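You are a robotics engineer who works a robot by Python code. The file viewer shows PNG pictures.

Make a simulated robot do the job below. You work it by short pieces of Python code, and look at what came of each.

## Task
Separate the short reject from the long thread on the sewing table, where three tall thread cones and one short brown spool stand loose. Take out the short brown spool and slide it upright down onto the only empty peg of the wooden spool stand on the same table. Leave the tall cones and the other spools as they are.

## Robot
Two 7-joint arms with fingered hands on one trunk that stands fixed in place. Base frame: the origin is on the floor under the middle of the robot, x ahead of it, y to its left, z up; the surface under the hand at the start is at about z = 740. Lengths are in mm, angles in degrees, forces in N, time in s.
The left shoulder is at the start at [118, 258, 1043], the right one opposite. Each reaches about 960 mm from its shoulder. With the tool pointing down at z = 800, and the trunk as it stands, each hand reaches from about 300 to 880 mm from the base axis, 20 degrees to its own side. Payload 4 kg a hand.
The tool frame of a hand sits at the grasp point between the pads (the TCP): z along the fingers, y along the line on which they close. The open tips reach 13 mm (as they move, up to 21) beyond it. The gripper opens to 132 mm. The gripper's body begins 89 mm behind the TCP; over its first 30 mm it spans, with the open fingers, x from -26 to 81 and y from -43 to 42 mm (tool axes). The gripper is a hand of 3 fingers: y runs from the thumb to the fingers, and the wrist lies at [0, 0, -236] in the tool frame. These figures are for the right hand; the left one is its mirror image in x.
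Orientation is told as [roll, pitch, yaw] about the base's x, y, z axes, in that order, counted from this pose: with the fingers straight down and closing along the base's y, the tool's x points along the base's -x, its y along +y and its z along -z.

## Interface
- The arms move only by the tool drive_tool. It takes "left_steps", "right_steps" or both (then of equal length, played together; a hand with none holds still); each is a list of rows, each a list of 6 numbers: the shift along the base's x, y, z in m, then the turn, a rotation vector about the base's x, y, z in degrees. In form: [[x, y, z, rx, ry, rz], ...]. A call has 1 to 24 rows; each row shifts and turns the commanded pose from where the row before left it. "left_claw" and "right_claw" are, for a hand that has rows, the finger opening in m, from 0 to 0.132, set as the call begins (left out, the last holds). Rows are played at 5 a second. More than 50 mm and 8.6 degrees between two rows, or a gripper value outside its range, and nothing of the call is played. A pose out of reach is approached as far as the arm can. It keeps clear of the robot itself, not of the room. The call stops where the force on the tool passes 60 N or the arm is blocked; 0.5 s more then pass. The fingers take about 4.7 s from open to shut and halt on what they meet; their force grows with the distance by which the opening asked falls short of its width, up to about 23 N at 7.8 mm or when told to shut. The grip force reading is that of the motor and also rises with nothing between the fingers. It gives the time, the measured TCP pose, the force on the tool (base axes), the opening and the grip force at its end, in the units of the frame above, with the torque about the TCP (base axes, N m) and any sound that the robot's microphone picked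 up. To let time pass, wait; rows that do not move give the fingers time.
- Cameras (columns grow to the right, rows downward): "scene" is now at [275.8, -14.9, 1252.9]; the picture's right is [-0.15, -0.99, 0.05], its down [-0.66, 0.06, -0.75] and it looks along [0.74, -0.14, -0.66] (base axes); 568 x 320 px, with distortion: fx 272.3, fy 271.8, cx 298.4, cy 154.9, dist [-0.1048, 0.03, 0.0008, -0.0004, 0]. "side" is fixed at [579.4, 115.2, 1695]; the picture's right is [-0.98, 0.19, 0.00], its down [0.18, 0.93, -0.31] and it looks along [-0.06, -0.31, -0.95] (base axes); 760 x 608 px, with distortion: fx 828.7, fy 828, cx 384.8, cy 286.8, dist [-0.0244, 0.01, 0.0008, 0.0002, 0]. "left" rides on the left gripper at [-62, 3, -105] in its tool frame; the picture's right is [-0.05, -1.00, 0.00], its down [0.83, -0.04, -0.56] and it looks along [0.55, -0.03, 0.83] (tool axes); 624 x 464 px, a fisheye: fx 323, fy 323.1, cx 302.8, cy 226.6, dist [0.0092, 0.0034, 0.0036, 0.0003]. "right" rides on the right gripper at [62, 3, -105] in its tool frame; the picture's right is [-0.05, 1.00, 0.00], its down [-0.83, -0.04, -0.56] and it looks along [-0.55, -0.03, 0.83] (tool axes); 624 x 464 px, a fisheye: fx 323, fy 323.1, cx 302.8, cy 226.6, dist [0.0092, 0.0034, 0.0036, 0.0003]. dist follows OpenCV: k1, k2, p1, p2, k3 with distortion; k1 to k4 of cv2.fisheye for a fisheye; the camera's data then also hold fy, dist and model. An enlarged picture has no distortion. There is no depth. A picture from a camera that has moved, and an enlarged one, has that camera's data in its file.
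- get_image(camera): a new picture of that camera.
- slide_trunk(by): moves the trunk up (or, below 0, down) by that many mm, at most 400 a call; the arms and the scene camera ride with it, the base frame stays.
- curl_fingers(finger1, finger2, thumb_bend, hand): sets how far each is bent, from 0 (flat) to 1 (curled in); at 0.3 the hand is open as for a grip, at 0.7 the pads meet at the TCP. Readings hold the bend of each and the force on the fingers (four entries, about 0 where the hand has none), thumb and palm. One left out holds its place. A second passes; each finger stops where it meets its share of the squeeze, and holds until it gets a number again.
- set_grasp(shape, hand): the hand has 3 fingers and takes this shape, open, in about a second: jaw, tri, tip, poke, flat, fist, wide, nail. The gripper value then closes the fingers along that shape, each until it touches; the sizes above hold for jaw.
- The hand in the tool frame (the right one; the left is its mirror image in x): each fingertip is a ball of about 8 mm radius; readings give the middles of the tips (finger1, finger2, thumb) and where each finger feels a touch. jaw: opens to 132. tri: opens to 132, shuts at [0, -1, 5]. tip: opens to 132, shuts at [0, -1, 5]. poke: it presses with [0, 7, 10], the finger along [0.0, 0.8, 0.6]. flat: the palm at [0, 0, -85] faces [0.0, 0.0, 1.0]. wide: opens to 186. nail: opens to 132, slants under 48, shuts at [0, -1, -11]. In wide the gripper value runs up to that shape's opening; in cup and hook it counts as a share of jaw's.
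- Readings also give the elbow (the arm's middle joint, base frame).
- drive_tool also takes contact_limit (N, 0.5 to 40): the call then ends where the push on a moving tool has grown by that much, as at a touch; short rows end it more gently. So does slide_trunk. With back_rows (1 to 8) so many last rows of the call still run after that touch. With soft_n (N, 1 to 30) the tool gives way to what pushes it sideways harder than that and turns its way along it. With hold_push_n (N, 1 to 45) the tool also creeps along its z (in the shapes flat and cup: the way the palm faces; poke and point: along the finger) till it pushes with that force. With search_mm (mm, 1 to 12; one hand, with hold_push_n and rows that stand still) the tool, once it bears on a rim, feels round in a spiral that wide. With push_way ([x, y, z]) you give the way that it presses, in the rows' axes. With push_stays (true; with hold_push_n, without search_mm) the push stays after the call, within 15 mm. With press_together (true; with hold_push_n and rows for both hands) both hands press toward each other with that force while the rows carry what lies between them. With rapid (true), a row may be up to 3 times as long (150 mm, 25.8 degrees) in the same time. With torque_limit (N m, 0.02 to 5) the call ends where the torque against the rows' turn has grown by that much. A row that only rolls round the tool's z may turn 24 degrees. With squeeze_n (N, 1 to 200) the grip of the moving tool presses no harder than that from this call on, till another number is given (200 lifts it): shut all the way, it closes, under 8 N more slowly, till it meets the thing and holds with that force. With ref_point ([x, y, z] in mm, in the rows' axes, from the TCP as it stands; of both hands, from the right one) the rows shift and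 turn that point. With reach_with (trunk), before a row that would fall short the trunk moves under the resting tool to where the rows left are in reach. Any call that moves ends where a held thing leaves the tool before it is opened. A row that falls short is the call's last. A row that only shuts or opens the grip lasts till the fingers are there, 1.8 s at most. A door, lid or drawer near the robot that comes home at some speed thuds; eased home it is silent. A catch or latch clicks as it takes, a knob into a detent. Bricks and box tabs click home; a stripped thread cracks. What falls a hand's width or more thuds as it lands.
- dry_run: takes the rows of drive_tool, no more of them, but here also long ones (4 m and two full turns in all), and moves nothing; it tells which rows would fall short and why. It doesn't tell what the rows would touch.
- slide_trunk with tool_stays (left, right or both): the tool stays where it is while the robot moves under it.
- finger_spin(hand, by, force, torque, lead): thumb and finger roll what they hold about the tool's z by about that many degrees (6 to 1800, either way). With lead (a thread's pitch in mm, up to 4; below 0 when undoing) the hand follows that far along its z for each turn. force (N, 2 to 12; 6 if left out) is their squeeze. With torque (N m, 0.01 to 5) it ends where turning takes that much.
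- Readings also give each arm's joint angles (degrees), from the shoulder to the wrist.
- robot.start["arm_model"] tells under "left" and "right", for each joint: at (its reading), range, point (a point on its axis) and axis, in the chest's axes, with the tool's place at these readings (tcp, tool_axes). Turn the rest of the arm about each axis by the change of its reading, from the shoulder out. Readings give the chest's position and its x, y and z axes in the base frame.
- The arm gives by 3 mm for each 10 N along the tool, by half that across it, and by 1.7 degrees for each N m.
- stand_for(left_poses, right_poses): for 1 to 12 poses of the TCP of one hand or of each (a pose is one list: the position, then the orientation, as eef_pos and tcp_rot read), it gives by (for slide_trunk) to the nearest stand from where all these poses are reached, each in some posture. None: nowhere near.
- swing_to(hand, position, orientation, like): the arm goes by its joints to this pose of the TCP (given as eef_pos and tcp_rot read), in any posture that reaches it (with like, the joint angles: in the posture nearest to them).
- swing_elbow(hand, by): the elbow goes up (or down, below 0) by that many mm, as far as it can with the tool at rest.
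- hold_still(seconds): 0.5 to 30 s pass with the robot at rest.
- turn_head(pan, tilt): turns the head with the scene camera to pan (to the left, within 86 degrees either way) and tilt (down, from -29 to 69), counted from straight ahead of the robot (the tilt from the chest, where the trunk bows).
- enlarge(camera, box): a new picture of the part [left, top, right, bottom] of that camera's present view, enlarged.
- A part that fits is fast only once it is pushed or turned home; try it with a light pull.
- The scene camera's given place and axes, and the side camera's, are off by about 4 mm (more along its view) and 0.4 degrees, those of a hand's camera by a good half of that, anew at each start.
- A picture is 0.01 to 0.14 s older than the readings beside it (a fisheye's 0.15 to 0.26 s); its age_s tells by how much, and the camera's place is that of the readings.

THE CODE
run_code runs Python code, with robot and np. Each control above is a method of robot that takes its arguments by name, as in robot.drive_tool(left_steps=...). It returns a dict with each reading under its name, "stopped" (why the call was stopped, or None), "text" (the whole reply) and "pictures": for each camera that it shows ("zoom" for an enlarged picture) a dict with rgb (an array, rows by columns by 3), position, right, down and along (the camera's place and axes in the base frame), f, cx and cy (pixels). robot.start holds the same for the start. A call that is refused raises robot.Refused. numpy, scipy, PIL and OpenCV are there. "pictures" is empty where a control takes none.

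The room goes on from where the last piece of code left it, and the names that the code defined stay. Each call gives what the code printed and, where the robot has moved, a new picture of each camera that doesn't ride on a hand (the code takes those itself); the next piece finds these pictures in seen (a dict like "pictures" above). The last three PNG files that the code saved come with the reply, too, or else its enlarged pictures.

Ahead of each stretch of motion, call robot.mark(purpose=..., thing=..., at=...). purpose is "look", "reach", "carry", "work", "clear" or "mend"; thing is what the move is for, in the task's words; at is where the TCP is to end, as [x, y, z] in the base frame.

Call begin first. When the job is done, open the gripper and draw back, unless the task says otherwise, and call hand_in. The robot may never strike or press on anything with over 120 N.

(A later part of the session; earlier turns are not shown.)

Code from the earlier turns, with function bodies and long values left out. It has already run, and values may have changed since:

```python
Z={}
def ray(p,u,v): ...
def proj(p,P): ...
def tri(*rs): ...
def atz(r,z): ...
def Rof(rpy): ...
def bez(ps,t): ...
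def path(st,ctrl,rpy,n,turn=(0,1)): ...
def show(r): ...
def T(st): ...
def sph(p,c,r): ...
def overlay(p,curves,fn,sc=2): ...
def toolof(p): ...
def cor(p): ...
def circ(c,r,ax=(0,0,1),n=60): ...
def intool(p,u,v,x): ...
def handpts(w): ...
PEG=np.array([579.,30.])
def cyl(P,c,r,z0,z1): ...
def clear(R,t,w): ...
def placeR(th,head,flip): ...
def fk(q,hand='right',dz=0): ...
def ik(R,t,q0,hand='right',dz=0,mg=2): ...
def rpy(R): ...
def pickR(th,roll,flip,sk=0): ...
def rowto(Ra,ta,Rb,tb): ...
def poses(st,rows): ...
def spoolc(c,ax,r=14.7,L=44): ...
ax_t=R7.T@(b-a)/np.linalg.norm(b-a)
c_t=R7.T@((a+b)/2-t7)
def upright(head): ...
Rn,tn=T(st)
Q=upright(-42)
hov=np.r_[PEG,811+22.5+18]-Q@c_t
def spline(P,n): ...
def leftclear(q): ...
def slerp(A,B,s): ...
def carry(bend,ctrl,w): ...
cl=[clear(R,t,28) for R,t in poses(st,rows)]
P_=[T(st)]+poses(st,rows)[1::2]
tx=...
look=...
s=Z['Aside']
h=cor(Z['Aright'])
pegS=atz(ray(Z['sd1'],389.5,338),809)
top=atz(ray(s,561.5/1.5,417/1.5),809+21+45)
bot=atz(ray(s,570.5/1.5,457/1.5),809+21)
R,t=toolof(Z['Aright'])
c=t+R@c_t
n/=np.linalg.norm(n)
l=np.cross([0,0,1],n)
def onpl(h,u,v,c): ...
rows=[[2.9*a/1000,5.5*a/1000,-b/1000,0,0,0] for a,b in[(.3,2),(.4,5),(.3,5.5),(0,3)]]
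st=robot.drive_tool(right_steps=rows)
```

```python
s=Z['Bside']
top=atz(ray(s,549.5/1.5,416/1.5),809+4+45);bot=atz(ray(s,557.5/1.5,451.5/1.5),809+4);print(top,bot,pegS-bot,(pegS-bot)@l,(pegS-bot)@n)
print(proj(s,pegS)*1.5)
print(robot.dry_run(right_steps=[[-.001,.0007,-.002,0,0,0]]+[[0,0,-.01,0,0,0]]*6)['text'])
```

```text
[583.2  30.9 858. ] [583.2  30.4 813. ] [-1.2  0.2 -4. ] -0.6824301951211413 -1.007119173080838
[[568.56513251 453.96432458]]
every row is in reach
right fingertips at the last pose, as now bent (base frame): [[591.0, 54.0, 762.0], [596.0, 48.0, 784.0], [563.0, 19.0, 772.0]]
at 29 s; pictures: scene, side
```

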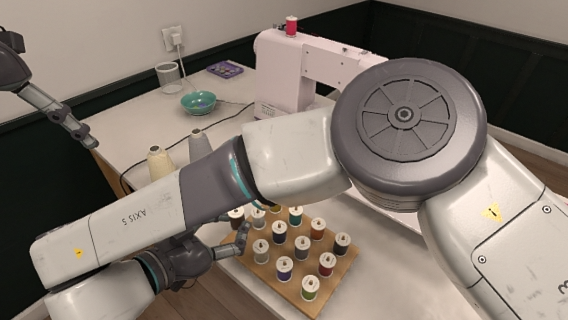

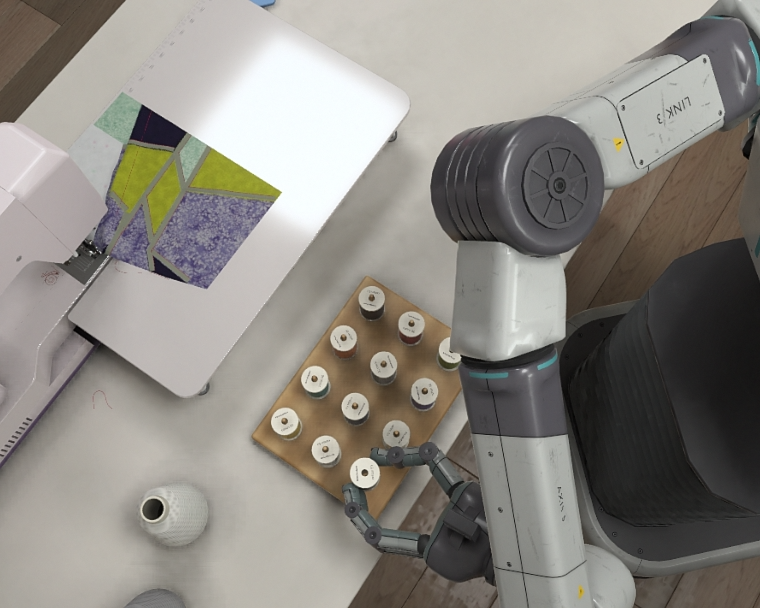

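```python
rows=[[-.0008,.0001,-.001,0,0,0],[-.0004,.0001,-.002,0,0,0]]+[[0,0,-a/1000,0,0,0] for a in(2.5,2.5,3,4,4,4,3)]
st=robot.drive_tool(right_steps=rows,contact_limit=2)
show(st);look('C')
```

```text
stopped None
clock 30.7
left_eef_pos [606.6, 304.4, 1011.4]
right_eef_pos [575.9, 36.8, 810.5]
right_tcp_rot [6.4, -70.1, -48.5]
right_force [0.4, -0.3, -0.2]
right_ft_torque [0.01, -0.04, 0.01]
right_gripper_width 27.7
right_gripper_force 3.5
right_shape jaw
right_bend [0.63, 0.62, 0.61]
right_finger forces [0.7, 2.0, 0.0, 0.1, 2.6, 0.0]
right_fingertips [[12.1, 20.9, 5.5], [-11.9, 21.4, 5.0], [0.7, -22.8, 4.0]]
right_touch [[11.3, 13.8, 6.2], [-11.0, 16.0, 4.2], [0.2, -16.2, 3.9]]
right_joint angles [124.5, -18.9, -118.5, 81.5, -116.8, 112.8, -131.5]
right_elbow [420.3, -122.3, 1109.5]
chest position [85.9, 2.7, 1054.4]
at 31 s; pictures: scene, side, right.png, side.png, left.png
```

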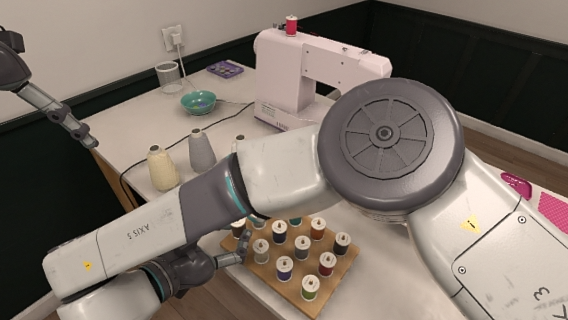

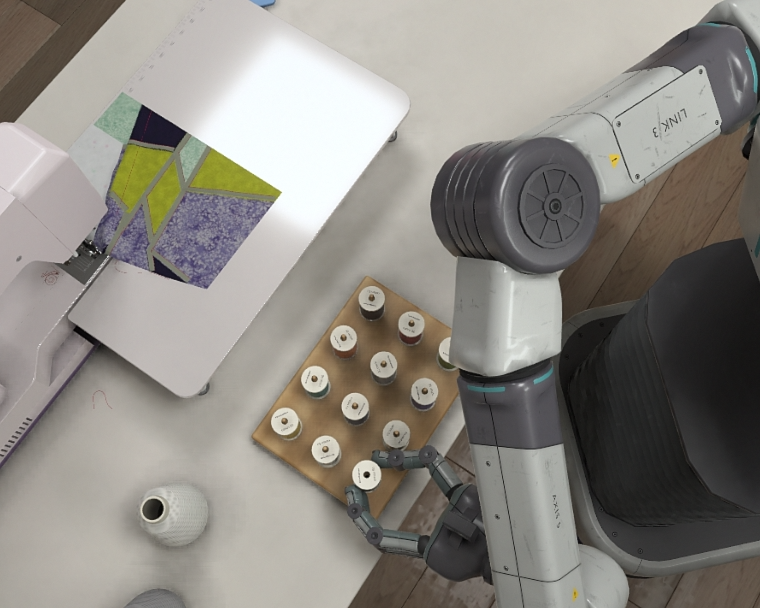

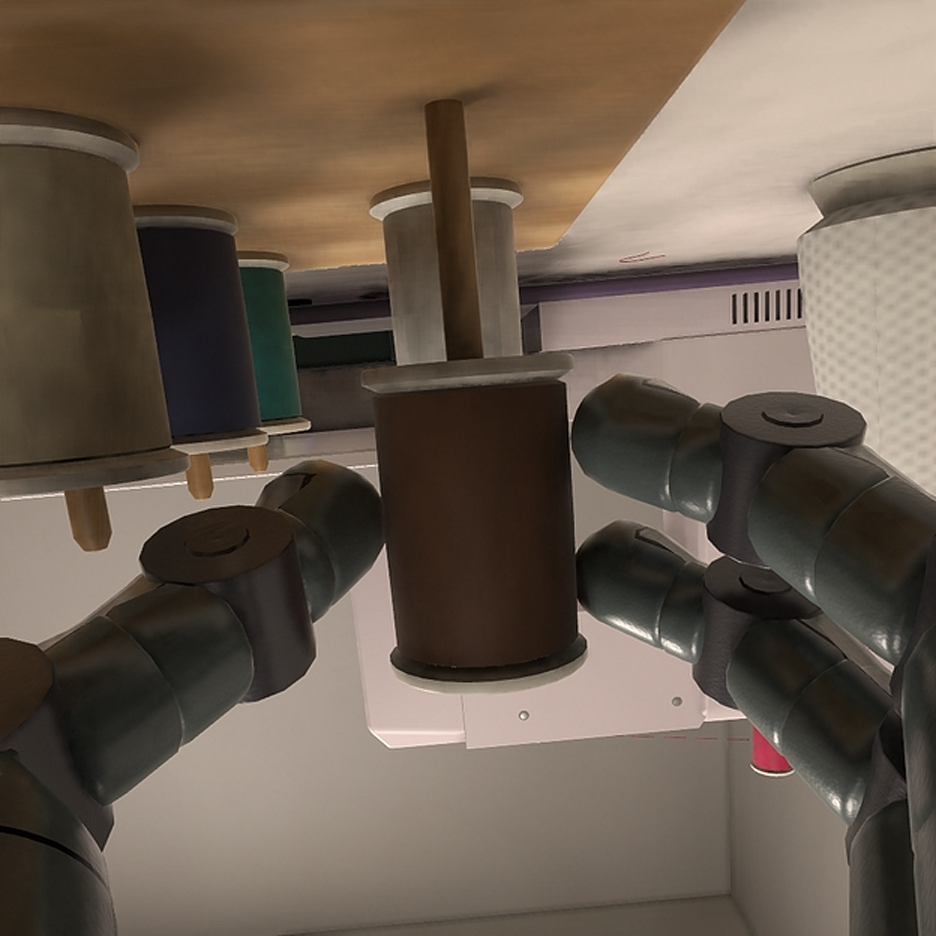

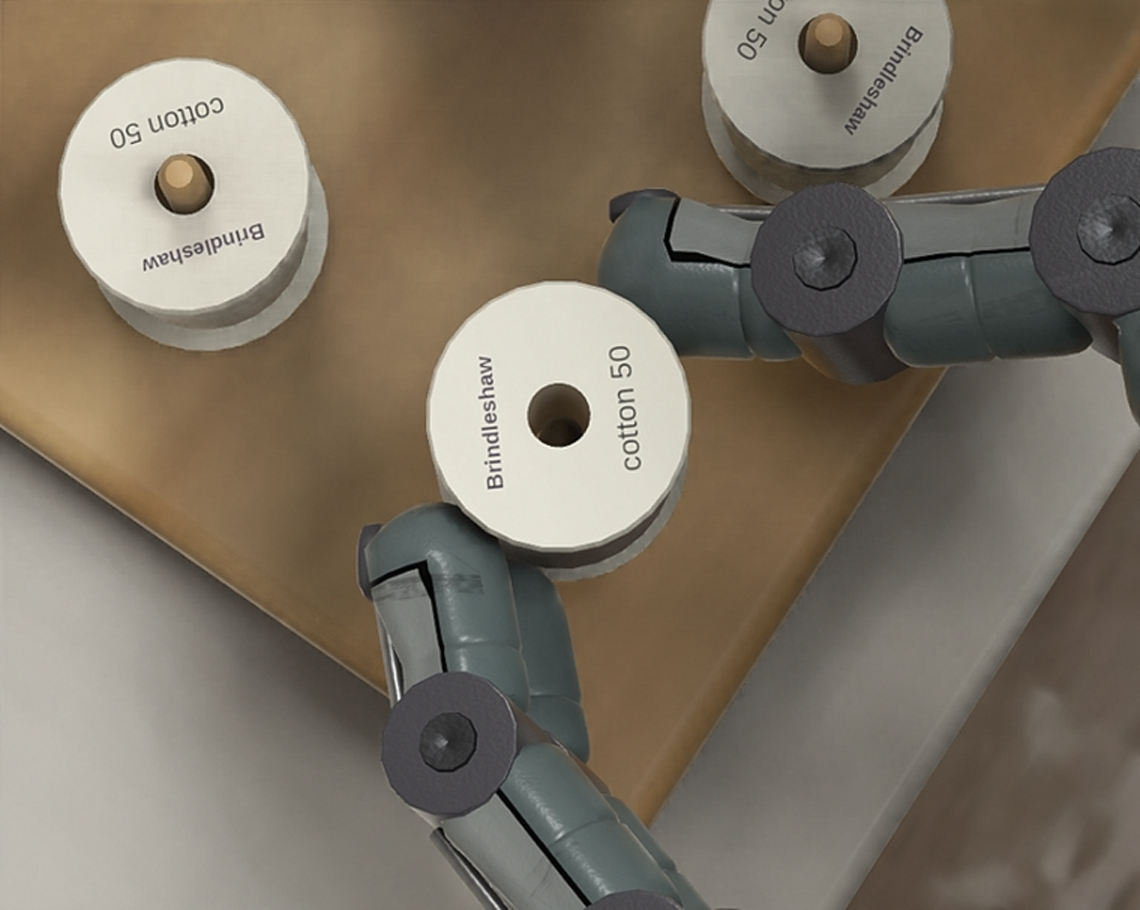

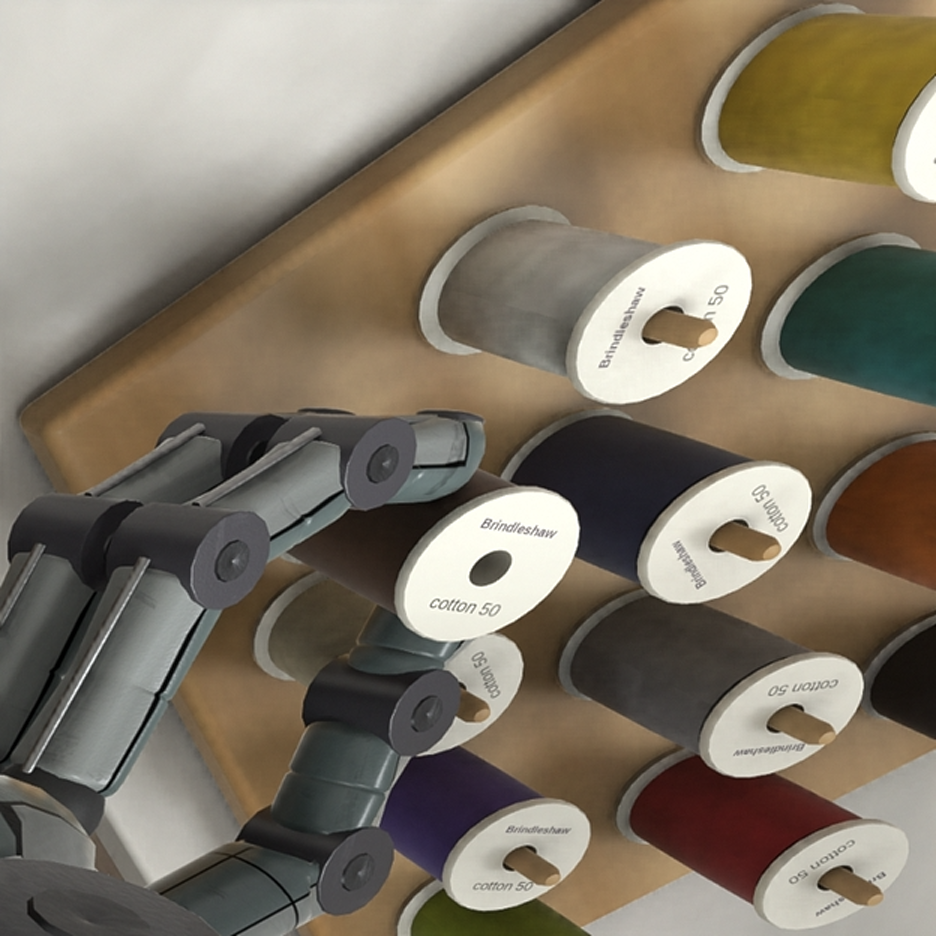

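```python
rows=[[0,0,-a/1000,0,0,0] for a in(3,4.5,4.5,4.5,4.5,4,3,2.5,2,1.5)]
st=robot.drive_tool(right_steps=rows,contact_limit=2)
show(st);look('D')
```

```text
stopped stopped in row 10 (right hand): the force on the tool changed by as much as was asked; the commanded pose now lies on the row's line, as far along as the tool got
clock 33.4
left_eef_pos [606.6, 304.4, 1011.3]
right_eef_pos [575.9, 36.3, 779.9]
right_tcp_rot [6.1, -70.0, -48.2]
right_force [0.4, -0.6, 0.5]
right_ft_torque [0.0, 0.0, 0.01]
right_gripper_width 27.7
right_gripper_force 3.9
right_shape jaw
right_bend [0.62, 0.62, 0.61]
right_finger forces [0.9, 2.0, 0.0, 0.0, 2.9, 0.1]
right_fingertips [[12.1, 20.9, 5.5], [-11.9, 21.4, 5.0], [0.7, -22.8, 4.0]]
right_touch [[10.6, 13.7, 6.1], [-11.1, 15.3, 4.2], [-0.3, -15.5, 4.9]]
right_joint angles [119.2, -19.5, -119.7, 79.3, -120.5, 112.9, -130.8]
right_elbow [425.6, -120.1, 1083.3]
chest position [86.0, 2.0, 1055.0]
at 33 s; pictures: scene, side, right.png, side.png, left.png
```

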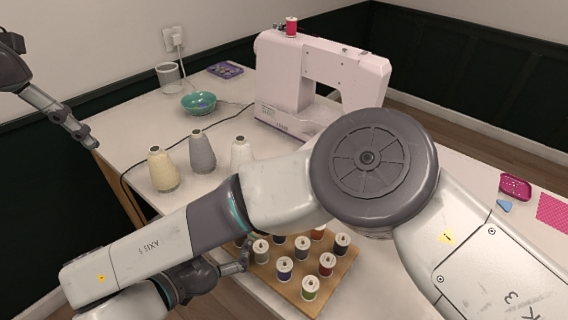

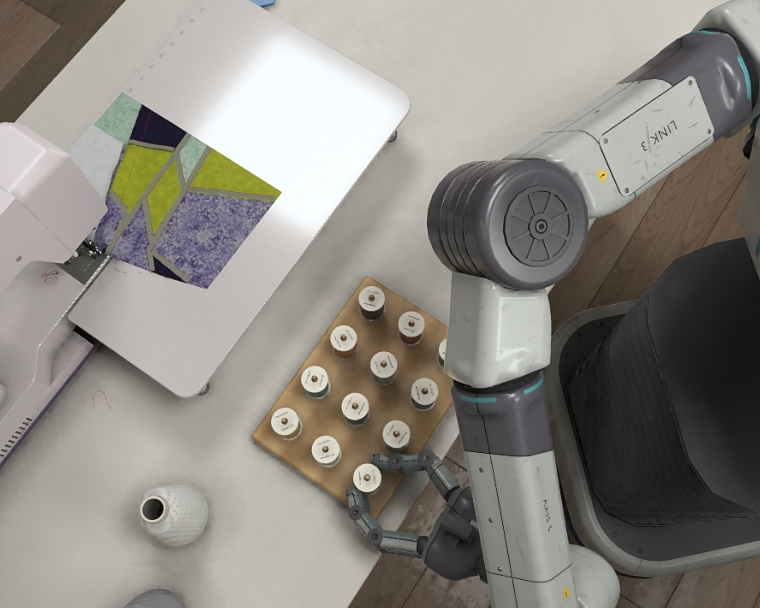

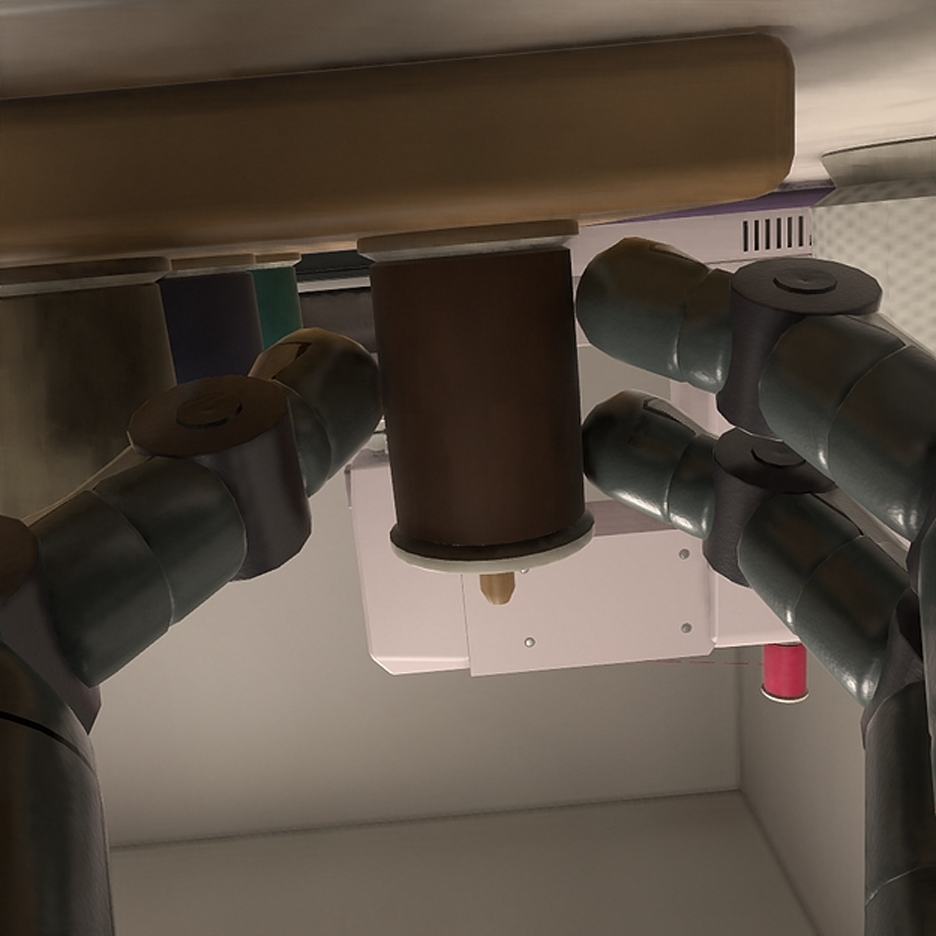

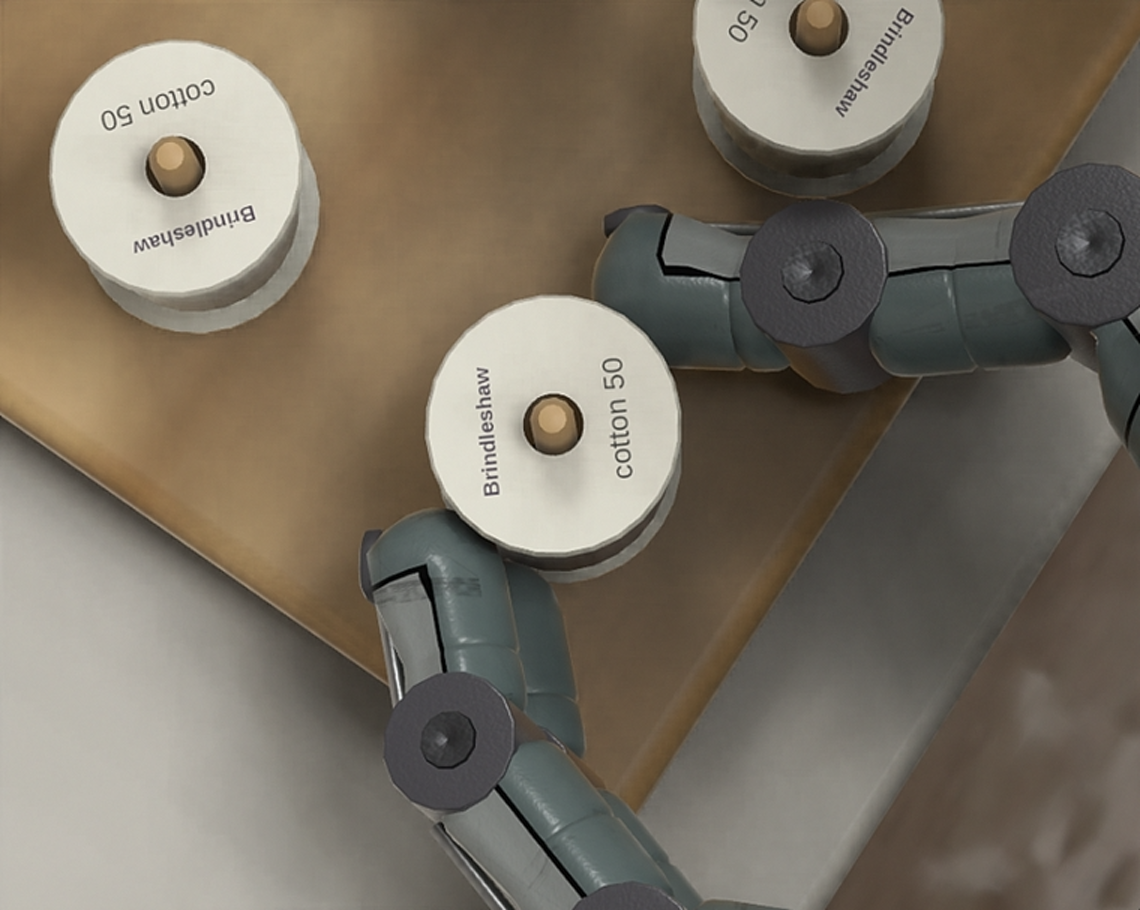

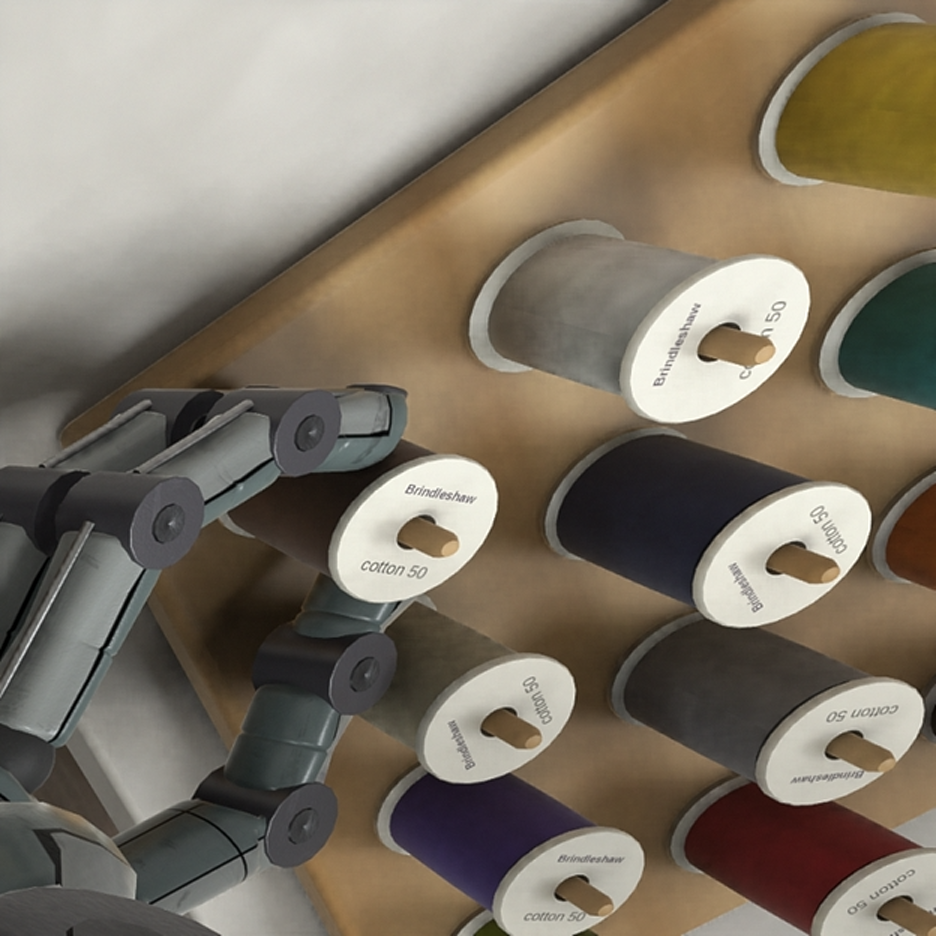

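```python
rel=[[*map(float,l*.0005),0,0,0]]*3+[[0]*6]*2
up=[[0,0,a/1000,0,0,0] for a in(2,6,10,13,15,17,17,16,13,8,3)]
tx=robot.dry_run(right_steps=rel+up)['text'];print(tx)
if tx.startswith('every row'):
    robot.mark(purpose='clear',thing='short brown spool on its peg',at=[577,37,900])
    st=robot.drive_tool(right_steps=rel,right_claw=0.038)
    show(st)
    if st['right_gripper_width']>34 and max(st['right_finger forces'])<.5:
        st=robot.drive_tool(right_steps=up);show(st)
Z['e1']=robot.enlarge(camera='side',box=[110,260,500,600])['pictures']['zoom']
Z['e2']=robot.enlarge(camera='left',box=[480,80,620,220])['pictures']['zoom']
```

```text
every row is in reach
right fingertips at the last pose, as now bent (base frame): [[591.0, 55.0, 886.0], [597.0, 48.0, 909.0], [564.0, 20.0, 896.0]]
stopped None
clock 35.3
left_eef_pos [606.6, 304.4, 1011.5]
right_eef_pos [575.1, 38.6, 778.9]
right_tcp_rot [6.3, -69.9, -48.4]
right_force [0.5, 0.4, 0.2]
right_mean force [-0.26, 0.22, -0.04]
right_ft_torque [-0.02, -0.01, 0.01]
right_gripper_width 38.1
right_gripper_force 0.0
right_shape jaw
right_bend [0.59, 0.58, 0.58]
right_finger forces [0.0, 0.1, 0.0, 0.1, 0.0, 0.0]
right_fingertips [[12.4, 25.6, 5.5], [-11.9, 27.2, 5.6], [0.0, -28.0, 4.1]]
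right_joint angles [119.2, -19.7, -119.7, 79.1, -120.4, 112.9, -130.8]
right_elbow [429.8, -117.8, 1079.8]
chest position [86.0, 2.0, 1055.0]
stopped None
clock 37.9
left_eef_pos [606.6, 304.4, 1011.4]
right_eef_pos [577.6, 38.3, 899.3]
right_tcp_rot [6.2, -69.9, -48.4]
right_force [0.3, 0.4, 0.1]
right_ft_torque [0.05, -0.02, 0.0]
right_gripper_width 38.1
right_gripper_force 0.0
right_shape jaw
right_bend [0.59, 0.58, 0.58]
right_finger forces [0.0, 0.0, 0.1, 0.0, 0.0, 0.1]
right_fingertips [[12.0, 26.5, 5.2], [-11.9, 27.2, 5.6], [0.0, -28.0, 4.1]]
right_joint angles [133.8, -15.1, -112.1, 85.0, -113.0, 115.0, -137.3]
right_elbow [412.1, -137.3, 1166.3]
chest position [85.8, 2.0, 1055.4]
at 38 s; pictures: scene, side, 128_zoom.png, 129_zoom.png
```

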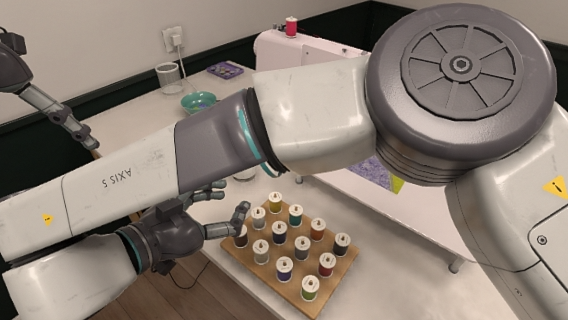

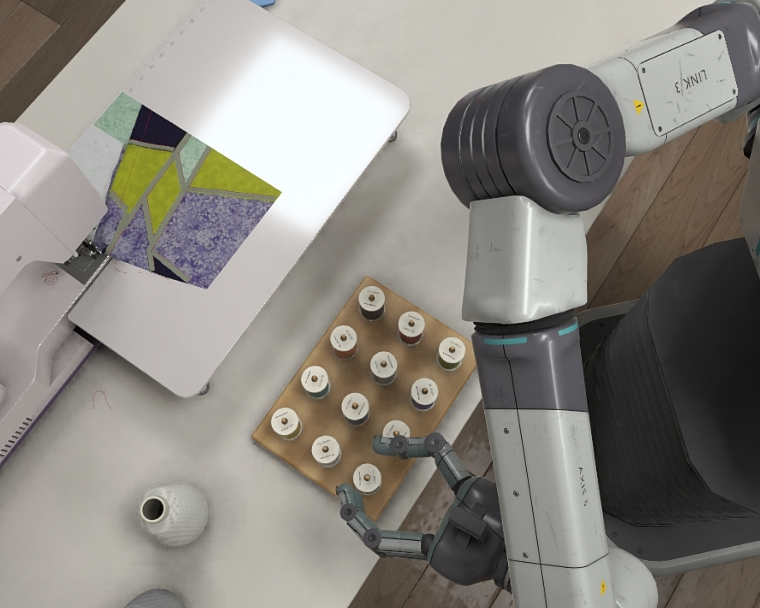

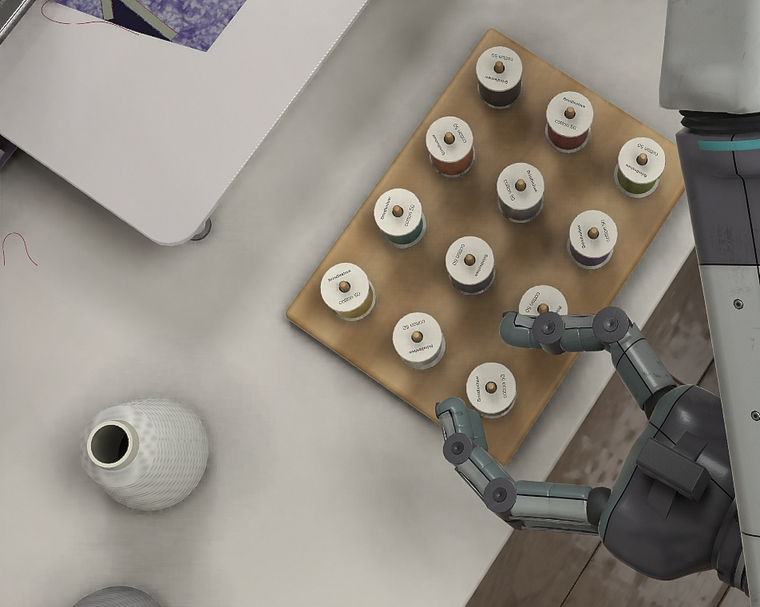

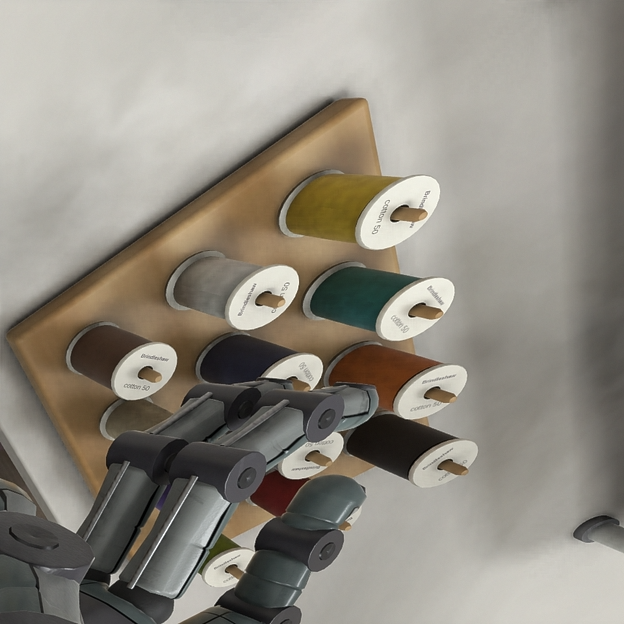

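Request:
hand_in()

```text
Handed in.
```

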